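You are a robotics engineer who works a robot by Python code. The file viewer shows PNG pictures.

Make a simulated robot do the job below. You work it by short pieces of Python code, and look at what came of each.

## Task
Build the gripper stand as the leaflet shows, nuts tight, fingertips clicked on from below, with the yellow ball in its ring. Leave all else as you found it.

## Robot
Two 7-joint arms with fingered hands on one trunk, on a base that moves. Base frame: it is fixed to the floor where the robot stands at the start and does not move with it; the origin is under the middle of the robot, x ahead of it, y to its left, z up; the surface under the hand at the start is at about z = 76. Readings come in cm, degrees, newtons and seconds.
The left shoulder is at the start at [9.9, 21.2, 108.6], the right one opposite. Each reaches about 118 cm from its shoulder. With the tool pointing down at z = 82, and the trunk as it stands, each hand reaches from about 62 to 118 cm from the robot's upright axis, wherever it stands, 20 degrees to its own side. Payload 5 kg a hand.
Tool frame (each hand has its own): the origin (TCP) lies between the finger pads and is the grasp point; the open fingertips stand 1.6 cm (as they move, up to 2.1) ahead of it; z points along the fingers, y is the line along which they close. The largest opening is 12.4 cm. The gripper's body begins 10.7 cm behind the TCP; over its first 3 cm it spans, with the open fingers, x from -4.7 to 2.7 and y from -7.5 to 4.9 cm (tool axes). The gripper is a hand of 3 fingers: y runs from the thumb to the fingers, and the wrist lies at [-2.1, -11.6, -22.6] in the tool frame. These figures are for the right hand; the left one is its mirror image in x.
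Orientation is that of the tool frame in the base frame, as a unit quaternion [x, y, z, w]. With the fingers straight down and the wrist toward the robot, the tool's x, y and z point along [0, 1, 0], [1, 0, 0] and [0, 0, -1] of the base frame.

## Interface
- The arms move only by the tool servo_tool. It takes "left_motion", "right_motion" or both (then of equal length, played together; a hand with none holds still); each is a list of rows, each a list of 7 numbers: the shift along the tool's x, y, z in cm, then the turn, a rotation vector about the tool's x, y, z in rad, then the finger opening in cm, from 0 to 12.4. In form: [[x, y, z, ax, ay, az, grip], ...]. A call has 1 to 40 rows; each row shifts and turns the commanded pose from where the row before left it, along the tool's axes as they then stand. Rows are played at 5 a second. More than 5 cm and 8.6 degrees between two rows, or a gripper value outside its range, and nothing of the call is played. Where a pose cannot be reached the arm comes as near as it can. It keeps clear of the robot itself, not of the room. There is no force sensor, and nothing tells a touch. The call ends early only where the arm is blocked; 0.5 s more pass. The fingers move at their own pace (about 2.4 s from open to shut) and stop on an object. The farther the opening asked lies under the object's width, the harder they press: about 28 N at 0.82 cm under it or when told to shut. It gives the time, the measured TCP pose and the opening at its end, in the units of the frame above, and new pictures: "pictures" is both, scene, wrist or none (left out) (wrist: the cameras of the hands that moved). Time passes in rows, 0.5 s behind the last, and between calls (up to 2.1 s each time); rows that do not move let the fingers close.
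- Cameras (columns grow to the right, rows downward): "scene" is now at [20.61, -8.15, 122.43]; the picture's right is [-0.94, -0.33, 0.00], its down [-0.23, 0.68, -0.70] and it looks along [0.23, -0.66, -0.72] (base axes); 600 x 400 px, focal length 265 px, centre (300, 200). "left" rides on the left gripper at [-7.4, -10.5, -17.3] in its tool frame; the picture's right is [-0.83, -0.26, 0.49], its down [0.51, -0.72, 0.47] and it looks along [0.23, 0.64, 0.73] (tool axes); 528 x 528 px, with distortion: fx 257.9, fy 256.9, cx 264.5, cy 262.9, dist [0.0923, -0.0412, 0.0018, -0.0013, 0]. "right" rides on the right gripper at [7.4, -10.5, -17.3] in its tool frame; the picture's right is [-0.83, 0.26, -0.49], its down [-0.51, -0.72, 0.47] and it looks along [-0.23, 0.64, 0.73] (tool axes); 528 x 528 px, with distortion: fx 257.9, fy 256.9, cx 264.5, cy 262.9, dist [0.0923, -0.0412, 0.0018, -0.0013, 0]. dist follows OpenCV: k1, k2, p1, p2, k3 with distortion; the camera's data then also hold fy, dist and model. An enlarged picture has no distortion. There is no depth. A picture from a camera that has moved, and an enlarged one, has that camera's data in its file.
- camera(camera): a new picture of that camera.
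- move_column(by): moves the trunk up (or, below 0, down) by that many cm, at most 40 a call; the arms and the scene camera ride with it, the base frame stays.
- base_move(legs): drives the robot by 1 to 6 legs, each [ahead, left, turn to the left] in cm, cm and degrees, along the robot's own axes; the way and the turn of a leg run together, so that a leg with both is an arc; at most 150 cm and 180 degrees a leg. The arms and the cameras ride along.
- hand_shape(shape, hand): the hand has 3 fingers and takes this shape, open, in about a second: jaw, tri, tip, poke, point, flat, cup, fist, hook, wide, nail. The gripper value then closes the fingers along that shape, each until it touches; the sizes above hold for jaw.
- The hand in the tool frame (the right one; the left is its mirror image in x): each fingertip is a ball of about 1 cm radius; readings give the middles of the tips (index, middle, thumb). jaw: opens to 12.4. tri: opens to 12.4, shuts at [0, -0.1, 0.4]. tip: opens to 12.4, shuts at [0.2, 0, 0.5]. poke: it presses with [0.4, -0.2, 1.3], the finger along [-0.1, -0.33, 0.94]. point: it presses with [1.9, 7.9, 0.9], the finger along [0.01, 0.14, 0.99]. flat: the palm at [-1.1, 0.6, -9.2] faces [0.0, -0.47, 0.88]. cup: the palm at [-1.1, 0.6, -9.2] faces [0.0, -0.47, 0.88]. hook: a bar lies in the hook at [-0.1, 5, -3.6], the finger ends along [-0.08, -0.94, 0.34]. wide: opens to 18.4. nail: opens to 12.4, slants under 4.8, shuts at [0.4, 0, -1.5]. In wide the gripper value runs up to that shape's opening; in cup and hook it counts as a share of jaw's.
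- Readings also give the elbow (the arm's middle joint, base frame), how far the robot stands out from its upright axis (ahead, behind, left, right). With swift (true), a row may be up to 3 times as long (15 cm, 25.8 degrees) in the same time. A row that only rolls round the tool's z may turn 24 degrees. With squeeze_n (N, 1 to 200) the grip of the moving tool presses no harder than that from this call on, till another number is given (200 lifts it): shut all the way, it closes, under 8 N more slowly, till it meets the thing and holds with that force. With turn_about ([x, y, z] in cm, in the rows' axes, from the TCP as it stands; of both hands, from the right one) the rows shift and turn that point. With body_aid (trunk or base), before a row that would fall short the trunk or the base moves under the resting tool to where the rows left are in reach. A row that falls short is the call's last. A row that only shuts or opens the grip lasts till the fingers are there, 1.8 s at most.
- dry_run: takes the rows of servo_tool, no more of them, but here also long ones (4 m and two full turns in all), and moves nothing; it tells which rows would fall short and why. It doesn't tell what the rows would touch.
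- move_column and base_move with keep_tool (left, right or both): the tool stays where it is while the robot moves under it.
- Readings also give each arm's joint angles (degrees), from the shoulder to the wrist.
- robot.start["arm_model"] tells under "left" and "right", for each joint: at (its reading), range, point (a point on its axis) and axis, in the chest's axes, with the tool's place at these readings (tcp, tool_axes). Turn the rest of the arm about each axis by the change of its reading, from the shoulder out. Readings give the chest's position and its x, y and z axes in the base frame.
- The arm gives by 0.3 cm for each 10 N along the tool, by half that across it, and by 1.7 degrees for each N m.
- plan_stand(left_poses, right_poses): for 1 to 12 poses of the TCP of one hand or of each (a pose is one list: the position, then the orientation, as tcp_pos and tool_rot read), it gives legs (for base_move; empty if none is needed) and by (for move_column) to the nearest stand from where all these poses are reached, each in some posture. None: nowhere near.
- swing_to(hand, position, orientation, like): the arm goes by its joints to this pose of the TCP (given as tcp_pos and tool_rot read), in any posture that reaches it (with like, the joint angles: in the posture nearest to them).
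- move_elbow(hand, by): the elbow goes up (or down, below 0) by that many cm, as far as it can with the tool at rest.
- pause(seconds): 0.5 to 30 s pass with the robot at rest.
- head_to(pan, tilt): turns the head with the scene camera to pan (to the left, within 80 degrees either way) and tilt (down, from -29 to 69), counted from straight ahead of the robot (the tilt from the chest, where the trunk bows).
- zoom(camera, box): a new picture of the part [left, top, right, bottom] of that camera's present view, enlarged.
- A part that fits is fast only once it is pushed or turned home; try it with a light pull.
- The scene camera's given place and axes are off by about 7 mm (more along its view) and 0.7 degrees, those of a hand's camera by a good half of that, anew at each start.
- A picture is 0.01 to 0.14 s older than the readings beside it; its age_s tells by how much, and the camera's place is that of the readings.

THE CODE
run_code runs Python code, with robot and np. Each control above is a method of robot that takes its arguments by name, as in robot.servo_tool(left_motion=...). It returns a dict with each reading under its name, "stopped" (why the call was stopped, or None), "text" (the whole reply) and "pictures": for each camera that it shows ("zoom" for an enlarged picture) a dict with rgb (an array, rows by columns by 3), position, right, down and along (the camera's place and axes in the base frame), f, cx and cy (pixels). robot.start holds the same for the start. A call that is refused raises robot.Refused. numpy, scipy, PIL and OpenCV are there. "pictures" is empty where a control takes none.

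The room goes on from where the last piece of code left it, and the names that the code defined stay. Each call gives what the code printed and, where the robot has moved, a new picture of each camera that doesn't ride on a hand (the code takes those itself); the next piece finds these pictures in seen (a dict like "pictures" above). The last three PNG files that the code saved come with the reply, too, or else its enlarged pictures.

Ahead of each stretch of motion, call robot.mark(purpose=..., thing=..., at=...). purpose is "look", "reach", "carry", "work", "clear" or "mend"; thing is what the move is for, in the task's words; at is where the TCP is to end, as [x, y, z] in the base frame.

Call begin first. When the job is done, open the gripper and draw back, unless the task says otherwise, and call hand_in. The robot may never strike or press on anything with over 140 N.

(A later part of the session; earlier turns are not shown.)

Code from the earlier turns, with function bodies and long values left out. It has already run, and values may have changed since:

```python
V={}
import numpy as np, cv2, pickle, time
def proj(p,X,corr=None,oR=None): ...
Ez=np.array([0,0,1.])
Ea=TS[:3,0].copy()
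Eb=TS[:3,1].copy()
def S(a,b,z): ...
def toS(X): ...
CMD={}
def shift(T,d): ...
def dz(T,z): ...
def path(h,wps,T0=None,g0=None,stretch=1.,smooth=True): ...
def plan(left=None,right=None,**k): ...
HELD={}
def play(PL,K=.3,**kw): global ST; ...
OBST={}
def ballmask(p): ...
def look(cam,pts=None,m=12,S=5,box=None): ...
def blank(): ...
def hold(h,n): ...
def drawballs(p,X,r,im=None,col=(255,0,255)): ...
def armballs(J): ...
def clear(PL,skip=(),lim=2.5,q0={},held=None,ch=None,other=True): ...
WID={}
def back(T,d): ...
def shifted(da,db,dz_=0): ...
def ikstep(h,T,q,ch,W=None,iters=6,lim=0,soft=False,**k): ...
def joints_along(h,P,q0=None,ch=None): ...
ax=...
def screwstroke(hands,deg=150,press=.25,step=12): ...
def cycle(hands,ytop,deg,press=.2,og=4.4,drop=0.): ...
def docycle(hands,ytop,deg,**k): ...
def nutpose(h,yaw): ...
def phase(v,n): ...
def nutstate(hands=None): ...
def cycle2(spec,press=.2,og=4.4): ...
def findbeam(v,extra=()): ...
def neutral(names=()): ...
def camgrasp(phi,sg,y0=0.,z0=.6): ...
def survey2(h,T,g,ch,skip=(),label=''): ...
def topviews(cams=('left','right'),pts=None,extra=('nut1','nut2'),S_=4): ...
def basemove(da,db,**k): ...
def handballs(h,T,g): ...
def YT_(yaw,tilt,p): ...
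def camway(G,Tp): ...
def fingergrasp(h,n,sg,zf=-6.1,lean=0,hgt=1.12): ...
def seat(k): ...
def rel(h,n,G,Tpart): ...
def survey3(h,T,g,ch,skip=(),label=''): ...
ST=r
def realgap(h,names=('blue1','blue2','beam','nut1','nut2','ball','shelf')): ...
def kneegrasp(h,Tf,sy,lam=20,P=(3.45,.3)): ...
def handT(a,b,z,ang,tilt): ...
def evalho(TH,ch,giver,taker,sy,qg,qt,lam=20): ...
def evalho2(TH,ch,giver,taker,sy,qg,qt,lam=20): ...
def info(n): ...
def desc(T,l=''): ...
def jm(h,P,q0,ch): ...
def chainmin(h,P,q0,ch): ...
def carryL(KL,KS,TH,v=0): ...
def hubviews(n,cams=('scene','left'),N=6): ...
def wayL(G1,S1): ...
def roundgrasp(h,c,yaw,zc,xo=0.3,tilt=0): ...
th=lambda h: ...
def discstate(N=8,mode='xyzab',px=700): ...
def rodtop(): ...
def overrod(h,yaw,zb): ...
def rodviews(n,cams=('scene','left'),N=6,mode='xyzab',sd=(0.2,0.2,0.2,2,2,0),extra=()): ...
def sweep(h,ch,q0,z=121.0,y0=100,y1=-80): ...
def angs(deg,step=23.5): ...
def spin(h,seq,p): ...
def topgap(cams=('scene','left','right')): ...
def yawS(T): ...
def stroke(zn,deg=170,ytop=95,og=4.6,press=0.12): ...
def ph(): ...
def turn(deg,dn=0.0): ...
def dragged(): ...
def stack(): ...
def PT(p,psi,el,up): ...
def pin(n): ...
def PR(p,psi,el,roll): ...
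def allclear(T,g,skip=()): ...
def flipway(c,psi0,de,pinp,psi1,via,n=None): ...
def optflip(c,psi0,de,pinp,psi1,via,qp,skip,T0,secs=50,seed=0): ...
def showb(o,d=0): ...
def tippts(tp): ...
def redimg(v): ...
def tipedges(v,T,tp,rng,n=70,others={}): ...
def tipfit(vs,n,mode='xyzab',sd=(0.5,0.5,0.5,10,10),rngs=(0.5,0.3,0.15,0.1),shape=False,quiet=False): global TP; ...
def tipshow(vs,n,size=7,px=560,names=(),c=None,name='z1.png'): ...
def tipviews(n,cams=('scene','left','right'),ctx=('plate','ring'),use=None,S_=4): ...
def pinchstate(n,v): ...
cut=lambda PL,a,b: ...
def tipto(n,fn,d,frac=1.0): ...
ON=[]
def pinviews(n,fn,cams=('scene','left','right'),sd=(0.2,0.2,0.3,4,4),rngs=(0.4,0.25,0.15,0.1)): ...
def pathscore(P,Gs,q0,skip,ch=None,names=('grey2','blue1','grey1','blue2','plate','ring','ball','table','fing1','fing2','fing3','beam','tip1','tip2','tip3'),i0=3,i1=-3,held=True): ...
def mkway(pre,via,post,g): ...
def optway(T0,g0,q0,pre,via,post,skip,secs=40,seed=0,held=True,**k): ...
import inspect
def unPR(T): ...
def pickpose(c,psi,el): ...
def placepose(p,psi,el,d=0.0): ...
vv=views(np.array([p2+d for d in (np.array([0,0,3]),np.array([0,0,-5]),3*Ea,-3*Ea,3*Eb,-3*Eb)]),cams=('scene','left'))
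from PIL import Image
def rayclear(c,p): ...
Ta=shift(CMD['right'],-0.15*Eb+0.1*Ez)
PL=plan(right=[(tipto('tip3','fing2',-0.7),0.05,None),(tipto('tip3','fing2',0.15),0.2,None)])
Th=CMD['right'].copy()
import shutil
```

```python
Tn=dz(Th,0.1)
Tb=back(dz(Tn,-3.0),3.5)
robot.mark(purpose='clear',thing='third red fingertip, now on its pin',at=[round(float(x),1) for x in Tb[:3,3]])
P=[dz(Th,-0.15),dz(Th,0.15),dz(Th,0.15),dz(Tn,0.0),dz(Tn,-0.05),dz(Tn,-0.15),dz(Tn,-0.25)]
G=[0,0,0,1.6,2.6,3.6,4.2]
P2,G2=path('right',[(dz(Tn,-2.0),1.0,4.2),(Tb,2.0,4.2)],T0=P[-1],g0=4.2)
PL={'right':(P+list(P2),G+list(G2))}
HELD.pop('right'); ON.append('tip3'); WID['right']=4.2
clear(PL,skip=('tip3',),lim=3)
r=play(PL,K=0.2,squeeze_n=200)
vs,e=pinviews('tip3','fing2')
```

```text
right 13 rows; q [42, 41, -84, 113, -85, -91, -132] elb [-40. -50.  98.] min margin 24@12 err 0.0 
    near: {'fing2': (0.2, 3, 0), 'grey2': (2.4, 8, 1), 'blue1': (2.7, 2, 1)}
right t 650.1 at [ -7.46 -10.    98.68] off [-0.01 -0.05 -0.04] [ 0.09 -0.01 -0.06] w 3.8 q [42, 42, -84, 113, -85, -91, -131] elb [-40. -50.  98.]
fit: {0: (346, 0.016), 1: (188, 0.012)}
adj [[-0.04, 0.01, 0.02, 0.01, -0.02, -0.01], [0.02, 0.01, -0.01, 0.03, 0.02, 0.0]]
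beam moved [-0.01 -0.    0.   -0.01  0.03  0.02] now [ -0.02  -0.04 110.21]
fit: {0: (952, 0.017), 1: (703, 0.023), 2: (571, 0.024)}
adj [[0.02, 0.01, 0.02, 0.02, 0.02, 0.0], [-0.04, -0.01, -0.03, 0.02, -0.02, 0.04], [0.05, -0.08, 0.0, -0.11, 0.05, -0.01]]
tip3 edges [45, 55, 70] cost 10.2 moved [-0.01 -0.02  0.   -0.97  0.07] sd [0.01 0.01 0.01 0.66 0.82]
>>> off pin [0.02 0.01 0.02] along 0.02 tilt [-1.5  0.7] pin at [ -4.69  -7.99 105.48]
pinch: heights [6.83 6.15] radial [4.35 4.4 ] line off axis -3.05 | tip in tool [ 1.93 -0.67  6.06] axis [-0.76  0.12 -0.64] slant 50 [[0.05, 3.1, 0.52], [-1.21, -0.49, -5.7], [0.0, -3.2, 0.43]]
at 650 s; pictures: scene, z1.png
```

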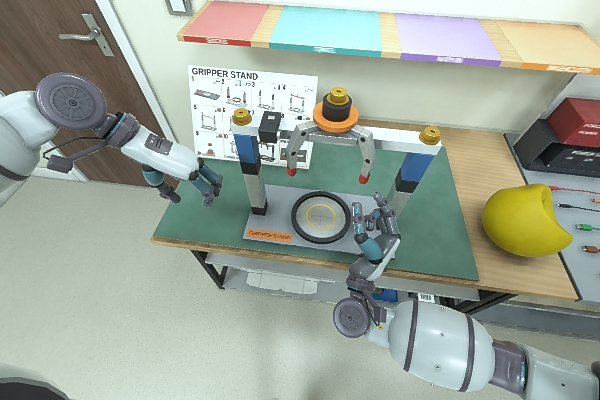

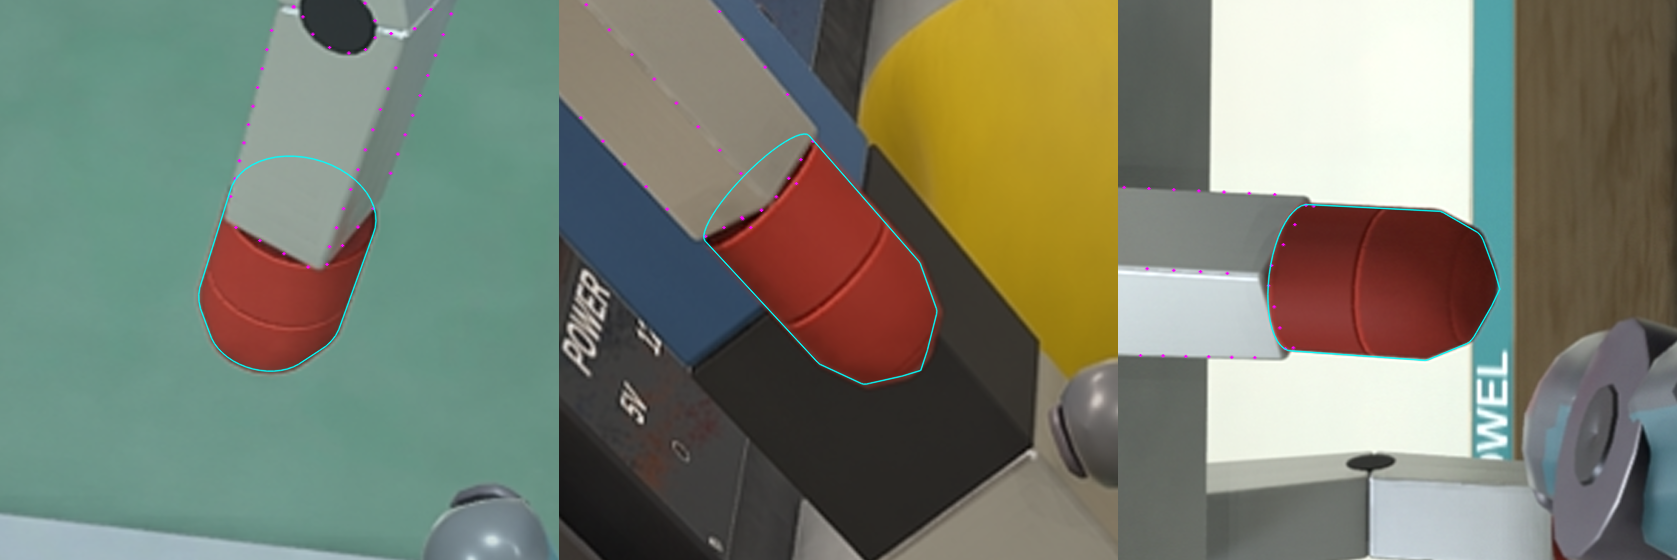

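```python
cb=S(4.4,-58,86)
box=np.array([cb+np.array([x,y,z]) for x in (-11,11) for y in (-11,11) for z in (-10,11)])
vb=look('scene',box,m=5,S=5); vl=look('left',box,m=5,S=5)
Wd=Image.new('RGB',(1500,750))
for i,v_ in enumerate((vb,vl)):
    im=Image.fromarray(v_['rgb']); s=750/max(im.size); Wd.paste(im.resize((int(im.size[0]*s),int(im.size[1]*s)),Image.LANCZOS),(750*i,0))
Wd.save('z1.png')
z=robot.zoom(camera='scene',box=[180,58,325,178])['pictures']['zoom']
Image.fromarray(z['rgb']).resize((1200,int(1200*z['rgb'].shape[0]/z['rgb'].shape[1])),Image.LANCZOS).save('z2.png')
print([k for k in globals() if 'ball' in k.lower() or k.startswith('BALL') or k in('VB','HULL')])
print(OBST['ball'] if 'ball' in OBST else OBST.keys())
```

```text
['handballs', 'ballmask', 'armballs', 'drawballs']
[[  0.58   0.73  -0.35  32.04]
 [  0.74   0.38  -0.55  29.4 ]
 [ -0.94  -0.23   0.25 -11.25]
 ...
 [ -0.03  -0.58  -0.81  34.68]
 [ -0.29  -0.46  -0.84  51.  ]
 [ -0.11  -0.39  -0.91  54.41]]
at 650 s; pictures: z1.png, z2.png
```

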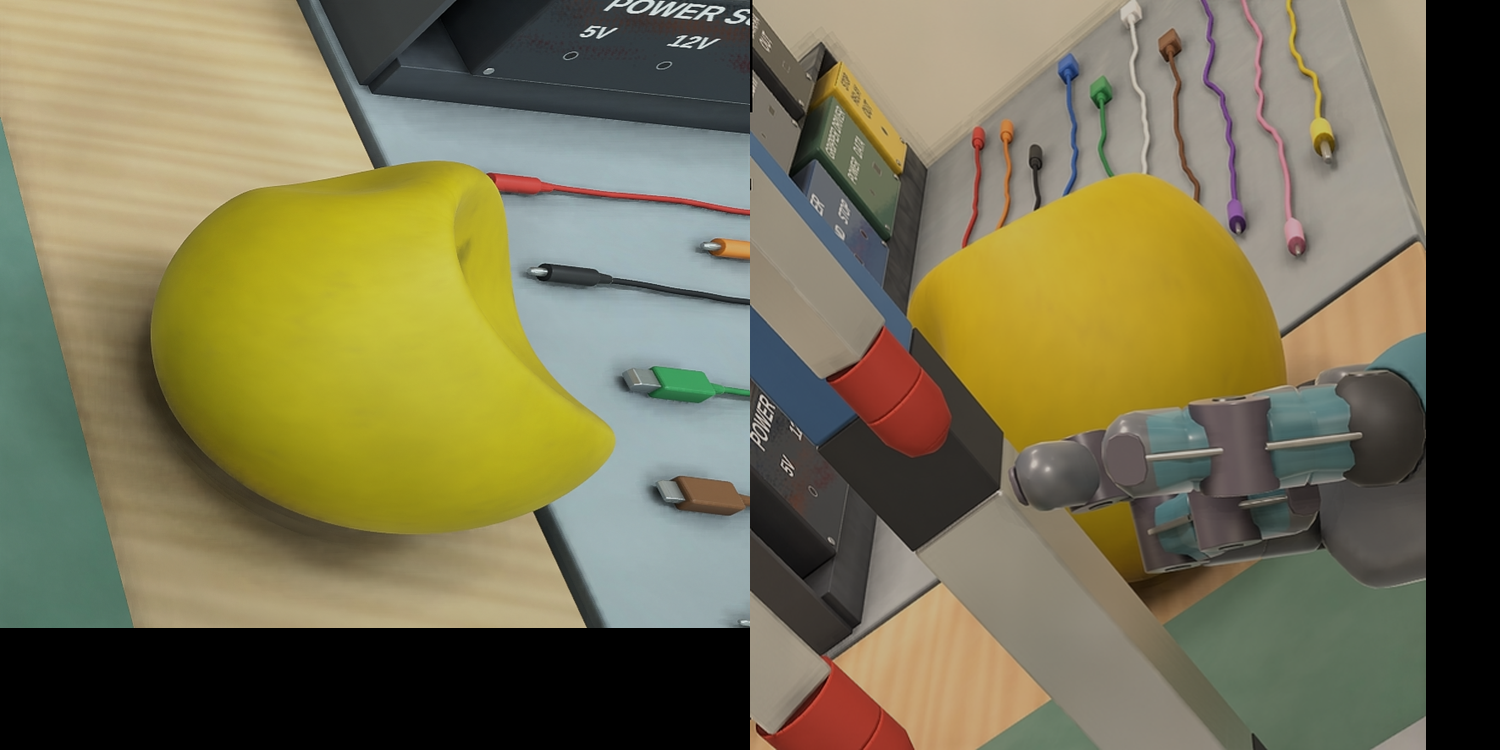

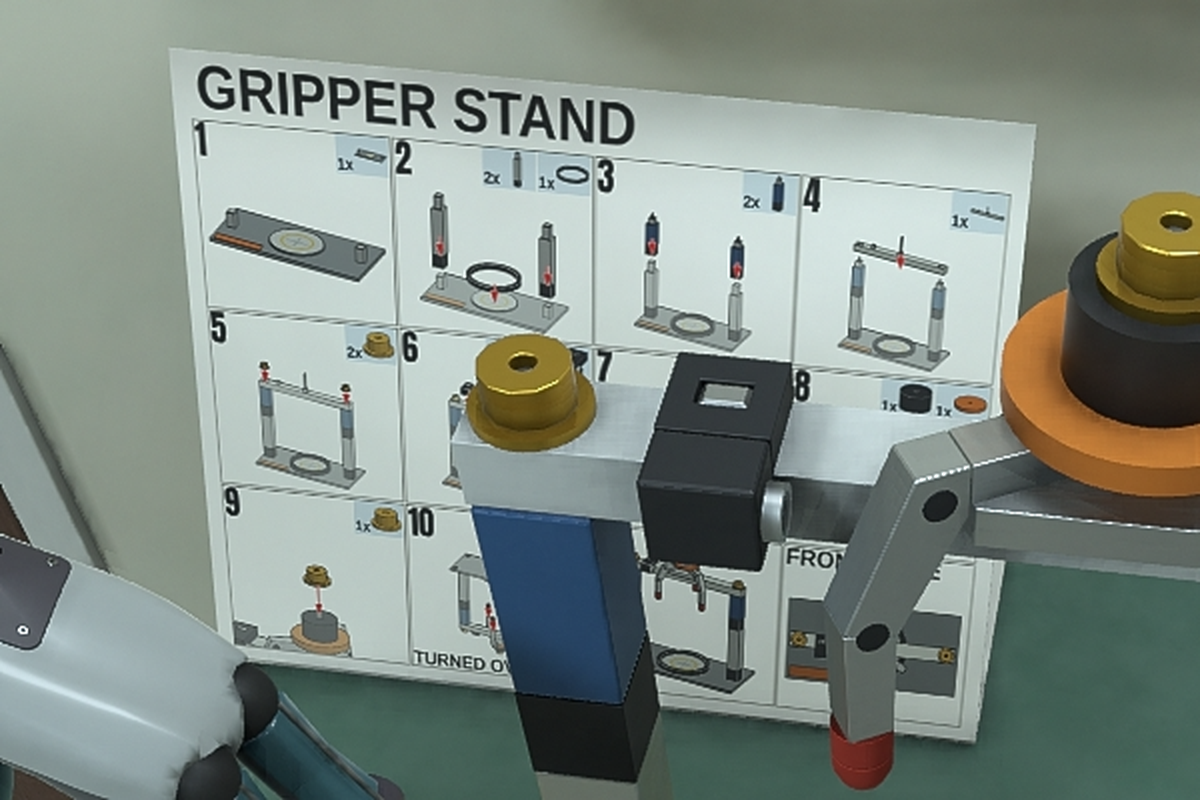

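```python
def walk(o,name,depth=0):
    if isinstance(o,dict):
        if 'rgb' in o and 'position' in o: yield name,o
        elif depth<4:
            for k,x in o.items(): yield from walk(x,name+'[%r]'%k,depth+1)
    elif isinstance(o,(list,tuple)) and depth<4 and len(o)<500:
        for i,x in enumerate(o):
            if isinstance(x,(dict,list,tuple)): yield from walk(x,name+'[%d]'%i,depth+1)
allv=[];seenid=set()
for k,o in list(globals().items()):
    if k.startswith('__') or k=='allv': continue
    for nm,v_ in walk(o,k):
        if id(v_['rgb']) in seenid: continue
        seenid.add(id(v_['rgb'])); allv.append((nm,v_))
for nm,v_ in walk(robot.start,'start'): allv.append((nm,v_))
print(len(allv))
good=[]
for nm,v_ in allv:
    try:
        uv=proj(v_,cb[None])[0]; H,W_=v_['rgb'].shape[:2]
        d=cb-np.array(v_['position']); dist=np.linalg.norm(d)
        if d@np.array(v_['along'])>0 and 0<uv[0]<W_ and 0<uv[1]<H:
            ds=toS(np.array(v_['position']))-toS(cb)
            good.append((nm,v_)); print(nm,v_['rgb'].shape,'f',round(v_['f']),'px radius',round(10*v_['f']/dist),'from',np.round(ds), 'dist' in v_)
    except Exception as ex: pass
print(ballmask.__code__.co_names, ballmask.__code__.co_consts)
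blank()
```

```text
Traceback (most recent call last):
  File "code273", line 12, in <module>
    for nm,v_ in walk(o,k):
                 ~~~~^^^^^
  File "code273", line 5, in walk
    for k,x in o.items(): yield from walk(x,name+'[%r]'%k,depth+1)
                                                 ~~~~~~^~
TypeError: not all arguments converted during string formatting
at 650 s; pictures: none, as the robot has not moved
```

```python
def walk(o,name,depth=0):
    if isinstance(o,dict):
        if 'rgb' in o and 'position' in o: yield name,o
        elif depth<4:
            for k,x in list(o.items()): yield from walk(x,name+'['+repr(k)+']',depth+1)
    elif isinstance(o,(list,tuple)) and depth<4 and len(o)<500:
        for i,x in enumerate(o):
            if isinstance(x,(dict,list,tuple)): yield from walk(x,name+'[%d]'%i,depth+1)
allv=[];seenid=set()
for k,o in list(globals().items()):
    if k.startswith('__') or k in('allv','good'): continue
    for nm,v_ in walk(o,k):
        if id(v_['rgb']) in seenid: continue
        seenid.add(id(v_['rgb'])); allv.append((nm,v_))
for nm,v_ in walk(robot.start,'start'): allv.append((nm,v_))
print(len(allv))
good=[]
for nm,v_ in allv:
    try:
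        uv=proj(v_,cb[None])[0]; H,W_=v_['rgb'].shape[:2]
        d=cb-np.array(v_['position']); dist=np.linalg.norm(d)
        if d@np.array(v_['along'])>0 and 0<uv[0]<W_ and 0<uv[1]<H:
            ds=toS(np.array(v_['position']))-toS(cb)
            good.append((nm,v_)); print(nm,v_['rgb'].shape,'f',round(v_['f']),'px radius',round(10*v_['f']/dist),'from',np.round(ds), 'dist' in v_)
    except Exception as ex: pass
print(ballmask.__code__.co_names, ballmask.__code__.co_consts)
blank()
```

```text
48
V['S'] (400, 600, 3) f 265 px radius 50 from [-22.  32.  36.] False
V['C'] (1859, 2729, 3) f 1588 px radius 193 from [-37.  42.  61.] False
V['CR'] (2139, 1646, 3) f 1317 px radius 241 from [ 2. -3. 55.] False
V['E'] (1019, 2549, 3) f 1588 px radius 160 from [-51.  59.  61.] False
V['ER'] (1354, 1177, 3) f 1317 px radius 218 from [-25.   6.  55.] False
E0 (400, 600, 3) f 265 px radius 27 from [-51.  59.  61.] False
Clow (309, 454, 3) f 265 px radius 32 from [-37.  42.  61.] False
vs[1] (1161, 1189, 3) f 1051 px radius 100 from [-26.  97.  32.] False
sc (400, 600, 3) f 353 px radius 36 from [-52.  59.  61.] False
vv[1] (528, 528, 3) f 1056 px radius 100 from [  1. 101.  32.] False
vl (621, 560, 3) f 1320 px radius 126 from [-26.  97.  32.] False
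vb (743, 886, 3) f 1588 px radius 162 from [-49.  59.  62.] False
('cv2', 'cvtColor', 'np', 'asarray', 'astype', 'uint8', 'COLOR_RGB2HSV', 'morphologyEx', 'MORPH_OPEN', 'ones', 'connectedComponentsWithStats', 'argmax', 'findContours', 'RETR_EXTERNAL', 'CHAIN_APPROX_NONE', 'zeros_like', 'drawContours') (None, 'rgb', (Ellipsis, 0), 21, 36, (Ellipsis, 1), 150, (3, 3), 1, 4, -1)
at 650 s; pictures: none, as the robot has not moved
```

```python
def cropball(v_,px=520,R=13):
    uv=proj(v_,cb[None])[0]; dist=(cb-np.array(v_['position']))@np.array(v_['along']); r_=R*v_['f']/dist*1.15
    im=Image.fromarray(np.asarray(v_['rgb']).astype(np.uint8)).crop((int(uv[0]-r_),int(uv[1]-r_),int(uv[0]+r_),int(uv[1]+r_))).resize((px,px),Image.LANCZOS)
    return im
sel=[V['S'],V['C'],V['CR'],V['E'],V['ER'],vv[1]]
Wd=Image.new('RGB',(1560,1040))
for i,v_ in enumerate(sel):
    Wd.paste(cropball(v_),(520*(i%3),520*(i//3)))
    print(i,'right',np.round([np.array(v_['right'])@E_ for E_ in (Ea,Eb,Ez)],2),'down',np.round([np.array(v_['down'])@E_ for E_ in (Ea,Eb,Ez)],2))
Wd.save('z1.png')
```

```text
0 right [-0.83 -0.55  0.  ] down [-0.4  0.6 -0.7]
1 right [ 0.33 -0.94 -0.  ] down [-0.83 -0.29 -0.47]
2 right [ 0.46 -0.74  0.49] down [-0.57 -0.67 -0.47]
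3 right [ 0.09 -1.    0.  ] down [-0.88 -0.08 -0.47]
4 right [ 0.27 -0.83  0.49] down [-0.72 -0.51 -0.47]
5 right [-0.84  0.24 -0.49] down [ 0.48  0.74 -0.47]
at 650 s; pictures: z1.png
```

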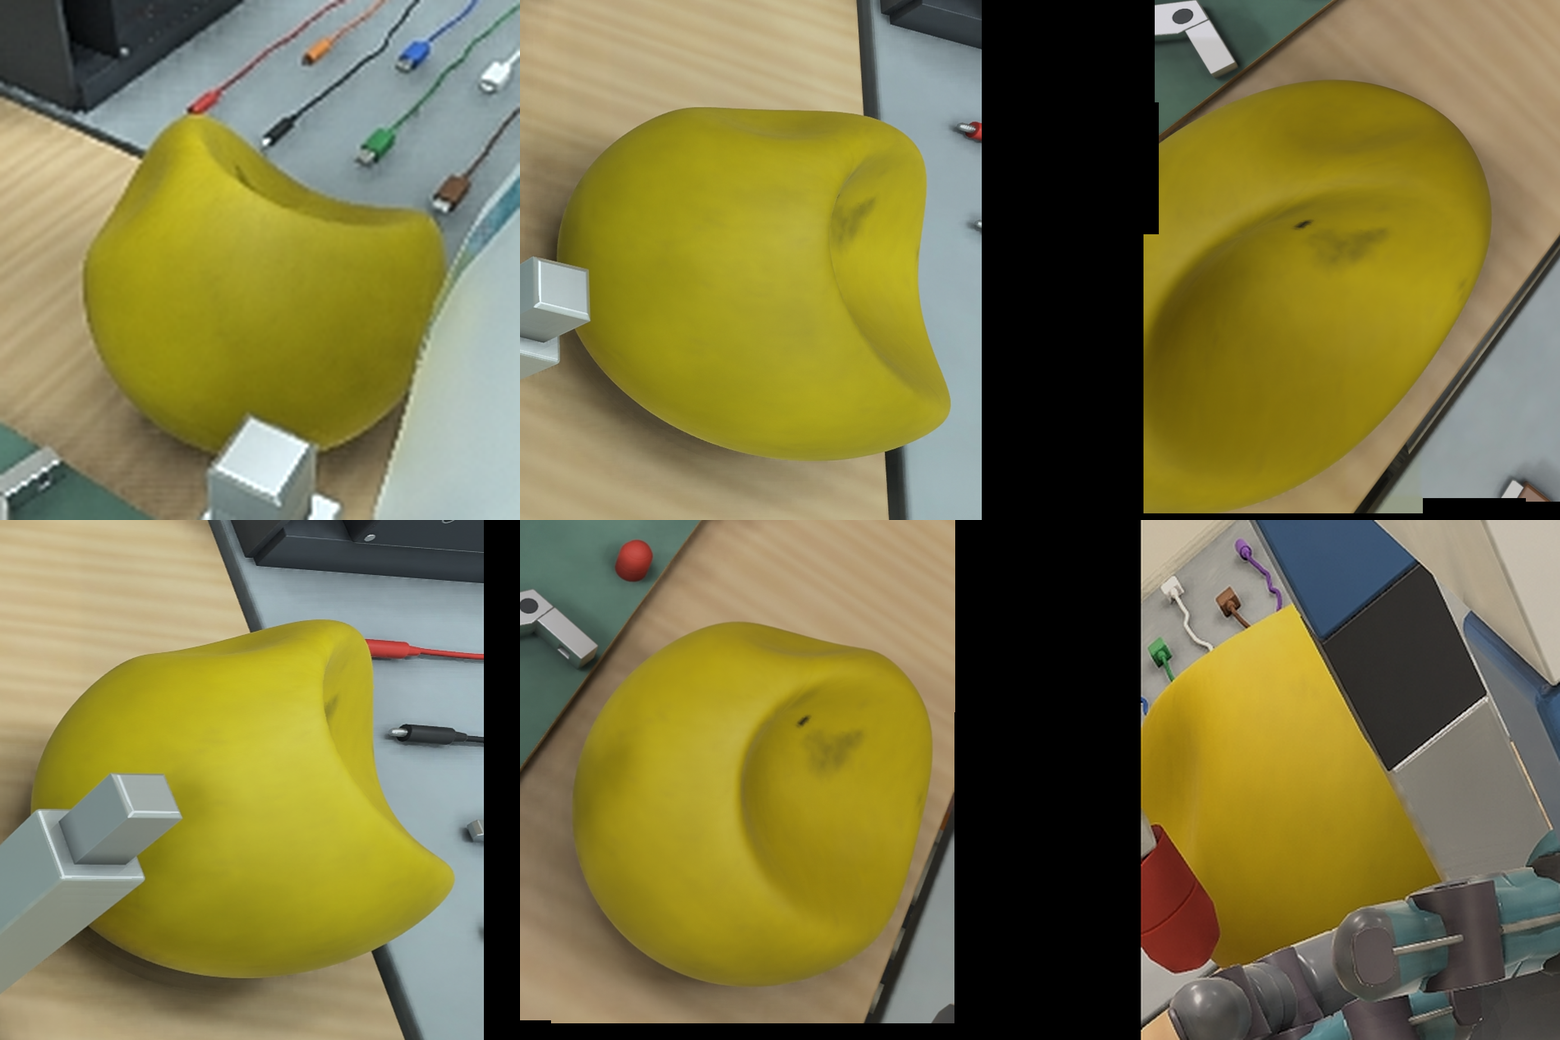

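```python
import cv2
from scipy.spatial import ConvexHull
def silh(v_):
    m=ballmask(v_).astype(np.uint8)
    return m
def carve(vlist,step=0.4,convex=True):
    g=np.arange(-14,14.01,step)
    A,B,Z=np.meshgrid(g+4.4,g-58,np.arange(76,100,step),indexing='ij')
    Ps=np.stack([A.ravel(),B.ravel(),Z.ravel()],1)
    O=S(0,0,0); Pw=O+Ps[:,:1]*Ea+Ps[:,1:2]*Eb+Ps[:,2:3]*Ez
    keep=np.ones(len(Pw),bool)
    for v_,unk in vlist:
        m=silh(v_)
        if convex:
            c=cv2.convexHull(cv2.findNonZero(m)); m=np.zeros_like(m); cv2.fillConvexPoly(m,c,1)
        if unk is not None: m=np.maximum(m,unk.astype(np.uint8))
        uv=np.round(proj(v_,Pw)).astype(int); H,W_=m.shape
        ins=(uv[:,0]>=3)&(uv[:,0]<W_-3)&(uv[:,1]>=3)&(uv[:,1]<H-3)
        ok=np.ones(len(Pw),bool); ok[ins]=m[uv[ins,1],uv[ins,0]]>0
        keep&=ok
    return Ps[keep]
def unk_black(v_):
    return cv2.dilate((np.asarray(v_['rgb']).max(2)<6).astype(np.uint8),np.ones((9,9),np.uint8))>0
Hs=carve([(V['C'],None),(V['CR'],unk_black(V['CR'])),(V['E'],None),(V['ER'],None),(vb,None)])
print(len(Hs),Hs.min(0),Hs.max(0))
import matplotlib; matplotlib.use('Agg'); import matplotlib.pyplot as plt
fig,ax=plt.subplots(1,3,figsize=(16,5.5))
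for z_ in (78,80,82,84,86,88,90,92,94):
    s=Hs[np.abs(Hs[:,2]-z_)<0.21]
    if len(s)>5:
        h=ConvexHull(s[:,:2]); p=s[np.r_[h.vertices,h.vertices[0]]]; ax[0].plot(-p[:,1],p[:,0],label=str(z_))
ax[0].legend(); ax[0].set_aspect('equal'); ax[0].grid(); ax[0].set_title('from above: right=-b, up=a')
for a_ in (-2,1,4.4,8,11):
    s=Hs[np.abs(Hs[:,0]-a_)<0.21]
    if len(s)>5:
        h=ConvexHull(s[:,1:]); p=s[np.r_[h.vertices,h.vertices[0]]]; ax[1].plot(-p[:,1],p[:,2],label=str(a_))
ax[1].legend(); ax[1].set_aspect('equal'); ax[1].grid()
for b_ in (-64,-61,-58,-55,-52):
    s=Hs[np.abs(Hs[:,1]-b_)<0.21]
    if len(s)>5:
        h=ConvexHull(s[:,[0,2]]); p=s[np.r_[h.vertices,h.vertices[0]]]; ax[2].plot(p[:,0],p[:,2],label=str(b_))
ax[2].legend(); ax[2].set_aspect('equal'); ax[2].grid()
plt.tight_layout(); plt.savefig('z1.png',dpi=90); plt.close()
```

```text
100746 [ -9.6 -72.   76. ] [ 15.6 -47.6  99.6]
Traceback (most recent call last):
  File "code276", line 26, in <module>
    import matplotlib; matplotlib.use('Agg'); import matplotlib.pyplot as plt
    ^^^^^^^^^^^^^^^^^
ModuleNotFoundError: No module named 'matplotlib'
at 650 s; pictures: none, as the robot has not moved
```

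```python
def tangents(v_,a0,a1,step=5):
    """support planes of the ball from the silhouette, outward image normals a0..a1 (deg, x right, y down)"""
    m=silh(v_); pts=cv2.findNonZero(m)[:,0,:].astype(float); out=[]
    R_,D_,A_,C_=[np.array(v_[k],float) for k in ('right','down','along','position')]
    for an in np.arange(a0,a1+0.1,step):
        n2=np.array([np.cos(np.radians(an)),np.sin(np.radians(an))]); h=(pts@n2).max()+0.5
        k=(h-n2@np.array([v_['cx'],v_['cy']]))/v_['f']
        n=n2[0]*R_+n2[1]*D_-k*A_; n/=np.linalg.norm(n)
        nS=np.array([n@Ea,n@Eb,n[2]]); out.append(np.r_[nS,nS@toS(C_)])
    return np.array(out)
TG={'C':tangents(V['C'],0,355),'E':tangents(V['E'],0,355),'ER':tangents(V['ER'],0,355),'vb':tangents(vb,0,355),
    'CR':tangents(V['CR'],-120,60),'S':tangents(V['S'],125,345),'vl':tangents(vl,-170,0)}
PLN=np.vstack(list(TG.values()))
# sphere fit on the round parts
from scipy.optimize import least_squares
def sres(x,Pn): return Pn[:,3]-Pn[:,:3]@x[:3]-x[3]
x=np.array([4.4,-58,86,10.2])
for it in range(6):
    rr=sres(x,PLN); sel_=(rr>-0.25) if it else (PLN[:,1]>-0.1)&(PLN[:,2]<0.3)
    x=least_squares(lambda x:np.r_[sres(x,PLN[sel_]),3*(x[2]-x[3]-76)],x,loss='soft_l1',f_scale=0.1).x
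print(x.round(2), sel_.sum(), sres(x,PLN[sel_]).std())
for k,Pn in TG.items(): print(k,np.round(sres(x,Pn)[::3],1).tolist())
def inside(Ps,Pn=PLN): return (Ps@Pn[:,:3].T<=Pn[:,3]).all(1)
g=np.arange(-14,14.01,0.35)
A,B,Z=np.meshgrid(g+4.4,g-58,np.arange(76,100,0.35),indexing='ij'); Ps=np.stack([A.ravel(),B.ravel(),Z.ravel()],1)
Hs=np.vstack([p[inside(p)] for p in np.array_split(Ps,20)])
print(Hs.min(0),Hs.max(0))
def drawsec(Hs,x,name='z1.png'):
    im=np.full((560,1620,3),255,np.uint8); sc_=19
    cols=[(200,0,0),(230,130,0),(150,150,0),(0,160,0),(0,160,160),(0,0,230),(140,0,200),(230,0,150),(90,90,90)]
    spec=[(2,(78,80,82,84,86,88,90,92,94),lambda p:(-(p[:,1]-x[1]),p[:,0]-x[0])),(0,x[0]+np.array([-6,-3,0,3,6]),lambda p:(-(p[:,1]-x[1]),p[:,2]-x[2])),(1,x[1]+np.array([-6,-3,0,3,6]),lambda p:(p[:,0]-x[0],p[:,2]-x[2]))]
    for i,(axn,lv,fn) in enumerate(spec):
        ox,oy=270+540*i,280
        for t in range(-12,13,2):
            cv2.line(im,(ox+t*sc_,oy-250),(ox+t*sc_,oy+250),(225,225,225),1); cv2.line(im,(ox-250,oy+t*sc_),(ox+250,oy+t*sc_),(225,225,225),1)
        cv2.circle(im,(ox,oy),int(x[3]*sc_),(0,0,0),1)
        for j,l in enumerate(lv):
            s=Hs[np.abs(Hs[:,axn]-l)<0.18]
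            if len(s)<6: continue
            u,w=fn(s); q=np.stack([u,w],1); h=ConvexHull(q); q=q[h.vertices]
            cv2.polylines(im,[np.stack([ox+q[:,0]*sc_,oy-q[:,1]*sc_],1).astype(np.int32)],True,cols[j],1,cv2.LINE_AA)
            cv2.putText(im,'%.0f'%l,(ox-265,20+16*j),0,0.5,cols[j],1)
    Image.fromarray(im).save(name)
drawsec(Hs,x); XB=x.copy()
```

```text
[  4.32 -57.6   83.76  10.76] 192 0.2596151933646324
C [-3.0, -1.9, -1.1, -0.5, -0.1, 0.0, 0.1, 0.2, 0.3, 0.3, 0.2, -0.1, 0.0, -0.1, -0.2, -0.3, -0.4, -0.6, -1.4, -0.9, -0.8, -1.2, -2.0, -2.9]
E [-2.2, -1.3, -0.7, -0.3, -0.2, -0.1, -0.0, 0.1, 0.1, -0.0, -0.6, -0.2, -0.0, -0.0, -0.1, -0.2, -0.4, -1.2, -0.8, -0.7, -1.2, -2.0, -3.1, -3.3]
ER [-0.6, -1.1, -0.5, -0.0, -0.0, -0.2, -0.4, -0.5, -0.6, -0.8, -0.8, -0.8, -0.9, -0.8, -0.7, -0.6, -0.4, -0.3, -0.4, -0.7, 0.1, 0.4, 0.4, 0.0]
vb [-2.0, -1.2, -0.7, -0.5, -0.4, -0.2, -0.1, 0.1, 0.1, 0.1, 0.2, 0.2, 0.2, 0.1, 0.1, -0.1, -0.2, -0.9, -0.9, -0.7, -1.3, -2.3, -3.5, -3.0]
CR [-0.5, -0.4, -0.3, -0.3, -0.2, -0.0, 0.1, 0.1, 0.1, -0.0, -0.5, -0.4, -0.1]
S [-0.7, -0.4, -0.2, 0.0, 0.1, -0.0, -0.3, 0.2, 0.4, -0.0, -1.1, -2.5, -2.0, -1.0, -0.5]
vl [1.3, 1.1, 0.4, -0.6, -0.8, -0.3, -0.0, -0.1, -0.5, -1.0, -1.4, -2.0]
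[ -6.1  -68.85  76.  ] [ 16.3  -47.5   95.95]
at 650 s; pictures: z1.png
```

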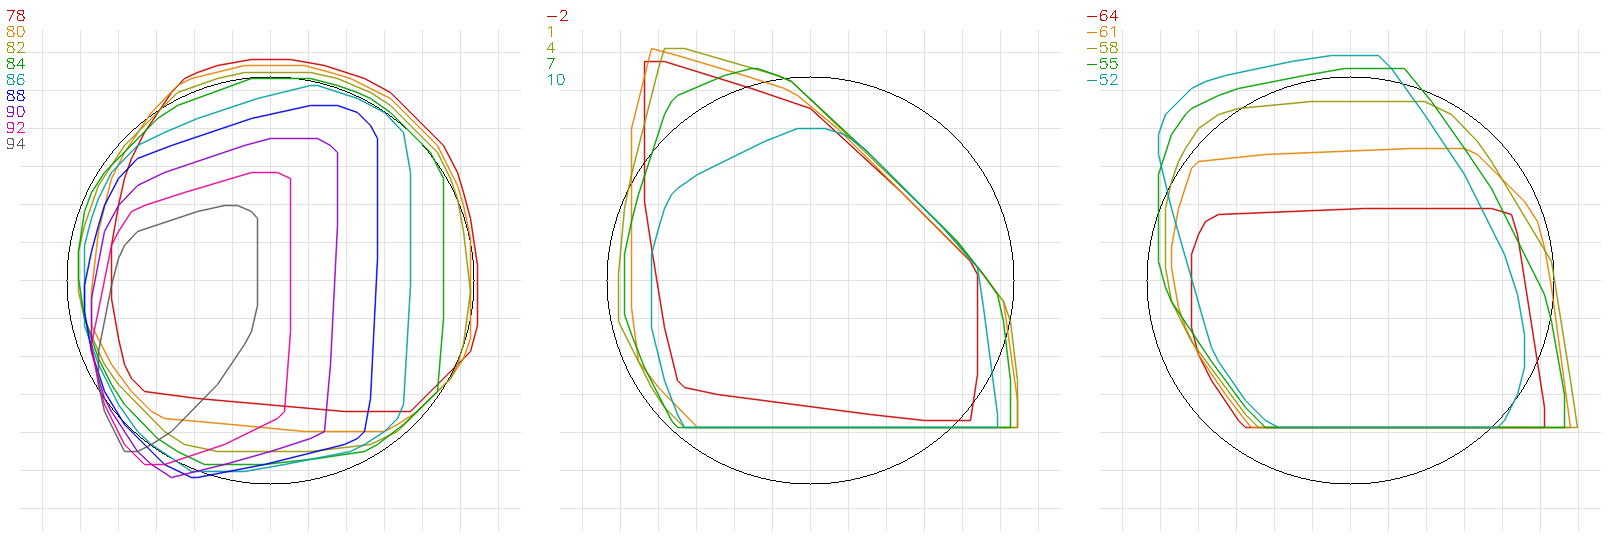

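```python
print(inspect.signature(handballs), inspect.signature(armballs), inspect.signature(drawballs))
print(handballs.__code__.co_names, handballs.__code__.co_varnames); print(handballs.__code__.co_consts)
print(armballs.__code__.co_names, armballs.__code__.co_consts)
for j in robot.start['arm_model']['right']['joints'] if 'joints' in robot.start['arm_model']['right'] else robot.start['arm_model']['right'].items(): print(j)
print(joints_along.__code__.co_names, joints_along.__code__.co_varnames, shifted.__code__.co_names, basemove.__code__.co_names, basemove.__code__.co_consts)
print(list(OBST.keys()))
blank()
```

```text
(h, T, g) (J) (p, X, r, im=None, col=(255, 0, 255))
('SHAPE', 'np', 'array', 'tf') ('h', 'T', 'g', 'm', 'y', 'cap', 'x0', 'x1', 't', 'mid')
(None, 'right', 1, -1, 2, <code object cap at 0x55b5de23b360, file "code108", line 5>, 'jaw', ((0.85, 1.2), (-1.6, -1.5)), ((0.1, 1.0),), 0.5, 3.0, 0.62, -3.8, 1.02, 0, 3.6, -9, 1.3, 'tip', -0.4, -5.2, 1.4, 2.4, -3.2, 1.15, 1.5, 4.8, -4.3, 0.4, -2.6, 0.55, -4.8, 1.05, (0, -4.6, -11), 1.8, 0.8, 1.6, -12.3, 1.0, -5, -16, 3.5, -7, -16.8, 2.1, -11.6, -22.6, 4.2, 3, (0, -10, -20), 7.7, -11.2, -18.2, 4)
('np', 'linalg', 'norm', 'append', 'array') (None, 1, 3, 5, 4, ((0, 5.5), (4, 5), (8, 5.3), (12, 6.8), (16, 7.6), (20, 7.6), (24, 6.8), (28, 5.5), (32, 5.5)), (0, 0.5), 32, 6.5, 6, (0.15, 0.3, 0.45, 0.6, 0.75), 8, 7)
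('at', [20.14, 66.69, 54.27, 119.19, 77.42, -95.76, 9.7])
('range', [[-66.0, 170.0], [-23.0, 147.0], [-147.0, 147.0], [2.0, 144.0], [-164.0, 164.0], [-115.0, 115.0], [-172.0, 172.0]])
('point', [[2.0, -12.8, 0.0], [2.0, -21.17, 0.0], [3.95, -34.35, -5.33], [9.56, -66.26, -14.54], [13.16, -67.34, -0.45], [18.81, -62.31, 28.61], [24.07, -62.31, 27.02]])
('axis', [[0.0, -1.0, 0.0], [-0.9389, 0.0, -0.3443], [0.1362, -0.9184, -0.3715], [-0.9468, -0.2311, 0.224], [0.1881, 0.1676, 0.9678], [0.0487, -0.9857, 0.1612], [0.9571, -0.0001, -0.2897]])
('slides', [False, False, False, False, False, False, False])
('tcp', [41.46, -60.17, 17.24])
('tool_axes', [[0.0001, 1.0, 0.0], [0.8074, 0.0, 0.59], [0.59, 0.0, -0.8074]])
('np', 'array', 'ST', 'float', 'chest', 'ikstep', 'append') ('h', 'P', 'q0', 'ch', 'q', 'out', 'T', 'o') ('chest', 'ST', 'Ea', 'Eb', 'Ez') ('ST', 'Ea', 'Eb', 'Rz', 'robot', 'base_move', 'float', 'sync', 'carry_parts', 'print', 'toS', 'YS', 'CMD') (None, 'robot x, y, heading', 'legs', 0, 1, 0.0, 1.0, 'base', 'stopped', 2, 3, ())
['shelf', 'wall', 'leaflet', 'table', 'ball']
at 650 s; pictures: none, as the robot has not moved
```

```python
from scipy.spatial.transform import Rotation as Rot
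def rotv(ax,deg): return Rot.from_rotvec(np.asarray(ax,float)*np.radians(deg)).as_matrix()
def pairframe(c,psi,pitch=0):
    B=np.eye(4); B[:3,:3]=np.stack([Ea,Eb,Ez],1)@rotv([0,0,1],psi)@rotv([0,1,0],pitch); B[:3,3]=c; return B
def palmlocal(h,out=11.5,s=5.0,toe=0,vee=0,up=0,pitch=0):
    """tool pose in the ball frame (x ahead, y left, z up): palm plane `out` from the centre, palm middle s behind the foot point"""
    m=1 if h=='right' else -1
    R=rotv([0,1,0],pitch)
    R=rotv([1,0,0],m*vee)@R@rotv([0,0,1],m*toe)
    d=R@np.array([1.,0,0]); n=R@np.array([0,m*1.,0]); u=R@np.array([0,0,1.])
    k=np.hypot(0.47,0.88); y=(0.88*d-0.47*n)/k; z=(0.47*d+0.88*n)/k; x=np.cross(y,z)
    T=np.eye(4); T[:3,:3]=np.stack([x,y,z],1); p=-n*out-d*s+u*up
    T[:3,3]=p-T[:3,:3]@np.array([-1.1*m,0.6,-9.2]); return T
cB=S(*XB[:3]); cR=S(0,0,XB[2]+3.0)
def pairposes(c,psi,**k): return {h:pairframe(c,psi)@palmlocal(h,**k) for h in ('left','right')}
print({h:unPR(T) for h,T in pairposes(cB,0,pitch=20).items()})
ch0=shifted(0,0); print(type(ch0))
def chain(h,poses,q0,ch,T0):
    P,_=path(h,[(T,4.0,None) for T in poses],T0=T0,g0=5); o=joints_along(h,P,q0=q0,ch=ch); return P,o
P,o=chain('right',[pairposes(S(-25,0,100),0,pitch=20)['right']],None,None,CMD['right']); print(type(o),type(o[0]),[type(x) for x in o[0]] if isinstance(o[0],tuple) else '')
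print(o[-1])
blank()
```

```text
{'left': array([  3.6, -54.5,  85.2, -63.3,  -9.3, -18. ]), 'right': array([   3.6,  -60.7,   85.2,   63.3,   -9.3, -162. ])}
<class 'tuple'>
<class 'list'> <class 'tuple'> [<class 'numpy.ndarray'>, <class 'numpy.float64'>, <class 'numpy.float64'>, <class 'numpy.ndarray'>]
(array([  68.86,   59.5 , -121.74,  144.  ,  -49.94,  -76.92, -169.27]), np.float64(10.018435587888568), np.float64(0.0), array([[-14.05,  14.72, 132.93],
       [-16.13,   6.61, 132.93],
       [-13.67,  -6.79, 128.41],
       [ -6.66, -36.77, 114.76],
       [ -4.37, -24.08, 107.96],
       [ -2.4 ,   4.89, 100.31],
       [  2.77,   5.36,  98.52]]))
at 650 s; pictures: none, as the robot has not moved
```

```python
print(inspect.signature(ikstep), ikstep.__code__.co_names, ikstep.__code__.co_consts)
RN={h:np.array(robot.start['arm_model'][h]['range']) for h in ('left','right')}
print(RN['left'].tolist())
def margin(h,q): return float(np.minimum(q-RN[h][:,0],RN[h][:,1]-q).min())
def allik(h,T,ch,n=60,seed=0):
    rs=np.random.RandomState(seed); out=[]
    for i in range(n):
        q=RN[h][:,0]+(RN[h][:,1]-RN[h][:,0])*(0.15+0.7*rs.rand(7))
        o=joints_along(h,[T]*6,q0=q,ch=ch)[-1]
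        if o[1]<0.05 and o[2]<0.5: out.append((margin(h,o[0]),o[0],o[3]))
    out.sort(key=lambda x:-x[0]); return out
import time; t0=time.time()
ch=shifted(-10,-30)
for lab,c_,ps in (('pick',cB,0),('mid',S(-17,-28,90),0),('place',cR,0)):
    for h in ('right','left'):
        o=allik(h,pairposes(c_,ps,pitch=20)[h],ch,n=30)
        print(lab,h,len(o))
        for m_,q,J in o[:4]: print('    ',round(m_),q.round(),toS(J[3]).round())
print(time.time()-t0); blank()
```

```text
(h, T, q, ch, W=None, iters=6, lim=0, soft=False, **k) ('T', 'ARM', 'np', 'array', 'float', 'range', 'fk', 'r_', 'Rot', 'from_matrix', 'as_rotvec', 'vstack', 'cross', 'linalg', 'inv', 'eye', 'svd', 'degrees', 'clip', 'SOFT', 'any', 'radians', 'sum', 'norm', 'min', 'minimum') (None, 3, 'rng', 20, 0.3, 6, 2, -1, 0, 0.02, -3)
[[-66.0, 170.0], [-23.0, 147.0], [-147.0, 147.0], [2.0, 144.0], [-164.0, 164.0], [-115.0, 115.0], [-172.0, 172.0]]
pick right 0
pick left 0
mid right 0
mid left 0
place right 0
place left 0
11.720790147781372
at 650 s; pictures: none, as the robot has not moved
```

```python
def allik(h,T,ch,n=60,seed=0):
    rs=np.random.RandomState(seed); out=[]
    for i in range(n):
        q=RN[h][:,0]+(RN[h][:,1]-RN[h][:,0])*(0.15+0.7*rs.rand(7))
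        o=joints_along(h,[T]*5,q0=q,ch=ch)[-1]
        if o[1]<0.1: out.append((margin(h,o[0]),o[0],o[3]))
    out.sort(key=lambda x:-x[0]); return out
t0=time.time()
ch=shifted(-10,-30)
for lab,c_,ps in (('pick',cB,0),('mid',S(-17,-28,90),0),('place',cR,0)):
    for h in ('right','left'):
        o=allik(h,pairposes(c_,ps,pitch=20)[h],ch,n=40)
        print(lab,h,len(o))
        for m_,q,J in o[:5]: print('    ',round(m_),q.round(),toS(J[3]).round())
print(time.time()-t0); blank()
```

```text
pick right 31
     53 [ 37.  57. -47.  91.  39.   2. 117.] [-55. -90. 107.]
     53 [ 31.  53. -36.  91. 109.  -5.  42.] [-57. -88. 104.]
     50 [ 36.  57. -46.  91.  33.   2. 122.] [-55. -90. 107.]
     44 [ 36.  57. -46.  91.  27.   2. 128.] [-55. -90. 107.]
     42 [  27.   49.  -28.   91.  -85.   10. -130.] [-58. -86. 101.]
pick left 18
     18 [ 30.  -5. -34.  85. -14. -28. 117.] [-53. -15.  87.]
     12 [ 46.  10. -61.  85. -26. -37. 160.] [-42.  -4.  92.]
     12 [ 46.  10. -61.  85. -26. -37. 160.] [-42.  -4.  92.]
     12 [ 27. -11. -27.  85.  -8. -27. 101.] [-56. -19.  87.]
     12 [ 47.  10. -62.  85. -26. -37. 160.] [-41.  -3.  92.]
mid right 17
     15 [  5.  28. -28. 129.  -5. -33. 123.] [-73. -72.  90.]
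     15 [  1.  22. -22. 129.   4. -33. 108.] [-76. -67.  89.]
     15 [ -3.  10. -14. 129.  18. -36.  85.] [-79. -59.  87.]
     15 [ -5.   0.  -8. 129.  27. -40.  69.] [-81. -51.  87.]
     15 [ -5.  -1.  -8. 129.  27. -40.  67.] [-81. -50.  87.]
mid left 15
     15 [  1.  29. -21. 129.   5. -30. 115.] [-75.  13.  91.]
     15 [  0.  27. -20. 129.   8. -31. 110.] [-76.  12.  91.]
     15 [ -4.  10.  -8. 129.  28. -37.  77.] [-80.  -1.  88.]
     15 [ -5.   3.  -4. 129.  33. -41.  66.] [-81.  -7.  87.]
     15 [ -5.   2.  -3. 129.  34. -41.  65.] [-81.  -7.  87.]
place right 16
     22 [ 31.  -1. -44.  92. -22. -36. 131.] [-53. -48.  87.]
     22 [ 31.  -1. -43.  92. -22. -35. 130.] [-53. -48.  87.]
     17 [ 27.  -6. -36.  92. -18. -33. 118.] [-56. -44.  87.]
     14 [ 24.  -9. -33.  92. -16. -32. 111.] [-58. -42.  87.]
     13 [ 45.  10. -64.  92. -26. -44. 159.] [-43. -56.  92.]
place left 32
     46 [ 28.  62. -39.  98.  32.   1. 124.] [-59.  33. 110.]
     46 [  58.   70.  -80.   98.  -88.  -16. -104.] [-53.  35. 118.]
     46 [  69.   70.  -93.   98.  -86.  -20. -103.] [-51.  35. 121.]
     46 [ 14.  36.  -0.  98.  80. -30.  51.] [-65.  19.  94.]
     46 [ 17.  50. -16.  98.  89. -14.  55.] [-63.  27. 102.]
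13.107663869857788
at 650 s; pictures: none, as the robot has not moved
```

```python
pl=robot.camera(camera='left')['pictures']['left']; ps=robot.camera(camera='scene')['pictures']['scene']; pr_=robot.camera(camera='right')['pictures']['right']
def footprint(v_,a0,a1,b0,b1,z=0):
    im=np.ascontiguousarray(np.asarray(v_['rgb']).astype(np.uint8)).copy()
    t=np.linspace(0,1,40)[:,None]; C_=[S(a0,b0,z),S(a1,b0,z),S(a1,b1,z),S(a0,b1,z)]
    for i in range(4):
        pp=C_[i]*(1-t)+C_[(i+1)%4]*t; f_=(pp-np.array(v_['position']))@np.array(v_['along'])>5
        for u in proj(v_,pp[f_]) if f_.any() else []:
            if abs(u).max()<2000: cv2.circle(im,(int(u[0]),int(u[1])),1,(255,0,255),-1)
    return im
Wd=Image.new('RGB',(1660,800))
Wd.paste(Image.fromarray(footprint(pl,-102,-42,-90,-25)).resize((760,760)),(0,0)); Wd.paste(Image.fromarray(footprint(ps,-102,-42,-90,-25)).resize((900,600)),(760,0)); Wd.save('z1.png')
print(toS(np.array([0,0,0.])), ST['stands out'])
```

```text
Traceback (most recent call last):
  File "code282", line 11, in <module>
    Wd.paste(Image.fromarray(footprint(pl,-102,-42,-90,-25)).resize((760,760)),(0,0)); Wd.paste(Image.fromarray(footprint(ps,-102,-42,-90,-25)).resize((900,600)),(760,0)); Wd.save('z1.png')
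                             ~~~~~~~~~^^^^^^^^^^^^^^^^^^^^^
  File "code282", line 7, in footprint
    for u in proj(v_,pp[f_]) if f_.any() else []:
             ~~~~^^^^^^^^^^^
  File "code90", line 7, in pose
    c=CORR[p['cam']] if corr is None else corr
           ~^^^^^^^
KeyError: 'cam'
at 650 s; pictures: none, as the robot has not moved
```

```python
pl['cam']='left'; ps['cam']='scene'; pr_['cam']='right'
Wd=Image.new('RGB',(1660,800))
Wd.paste(Image.fromarray(footprint(pl,-102,-42,-90,-25)).resize((760,760)),(0,0)); Wd.paste(Image.fromarray(footprint(ps,-102,-42,-90,-25)).resize((900,600)),(760,0)); Wd.save('z1.png')
print(toS(np.array([0,0,0.])), ST['stands out'])
```

```text
[-39.25 -23.51   0.  ] [56.8, 26.0, 76.1, 58.3]
at 650 s; pictures: z1.png
```

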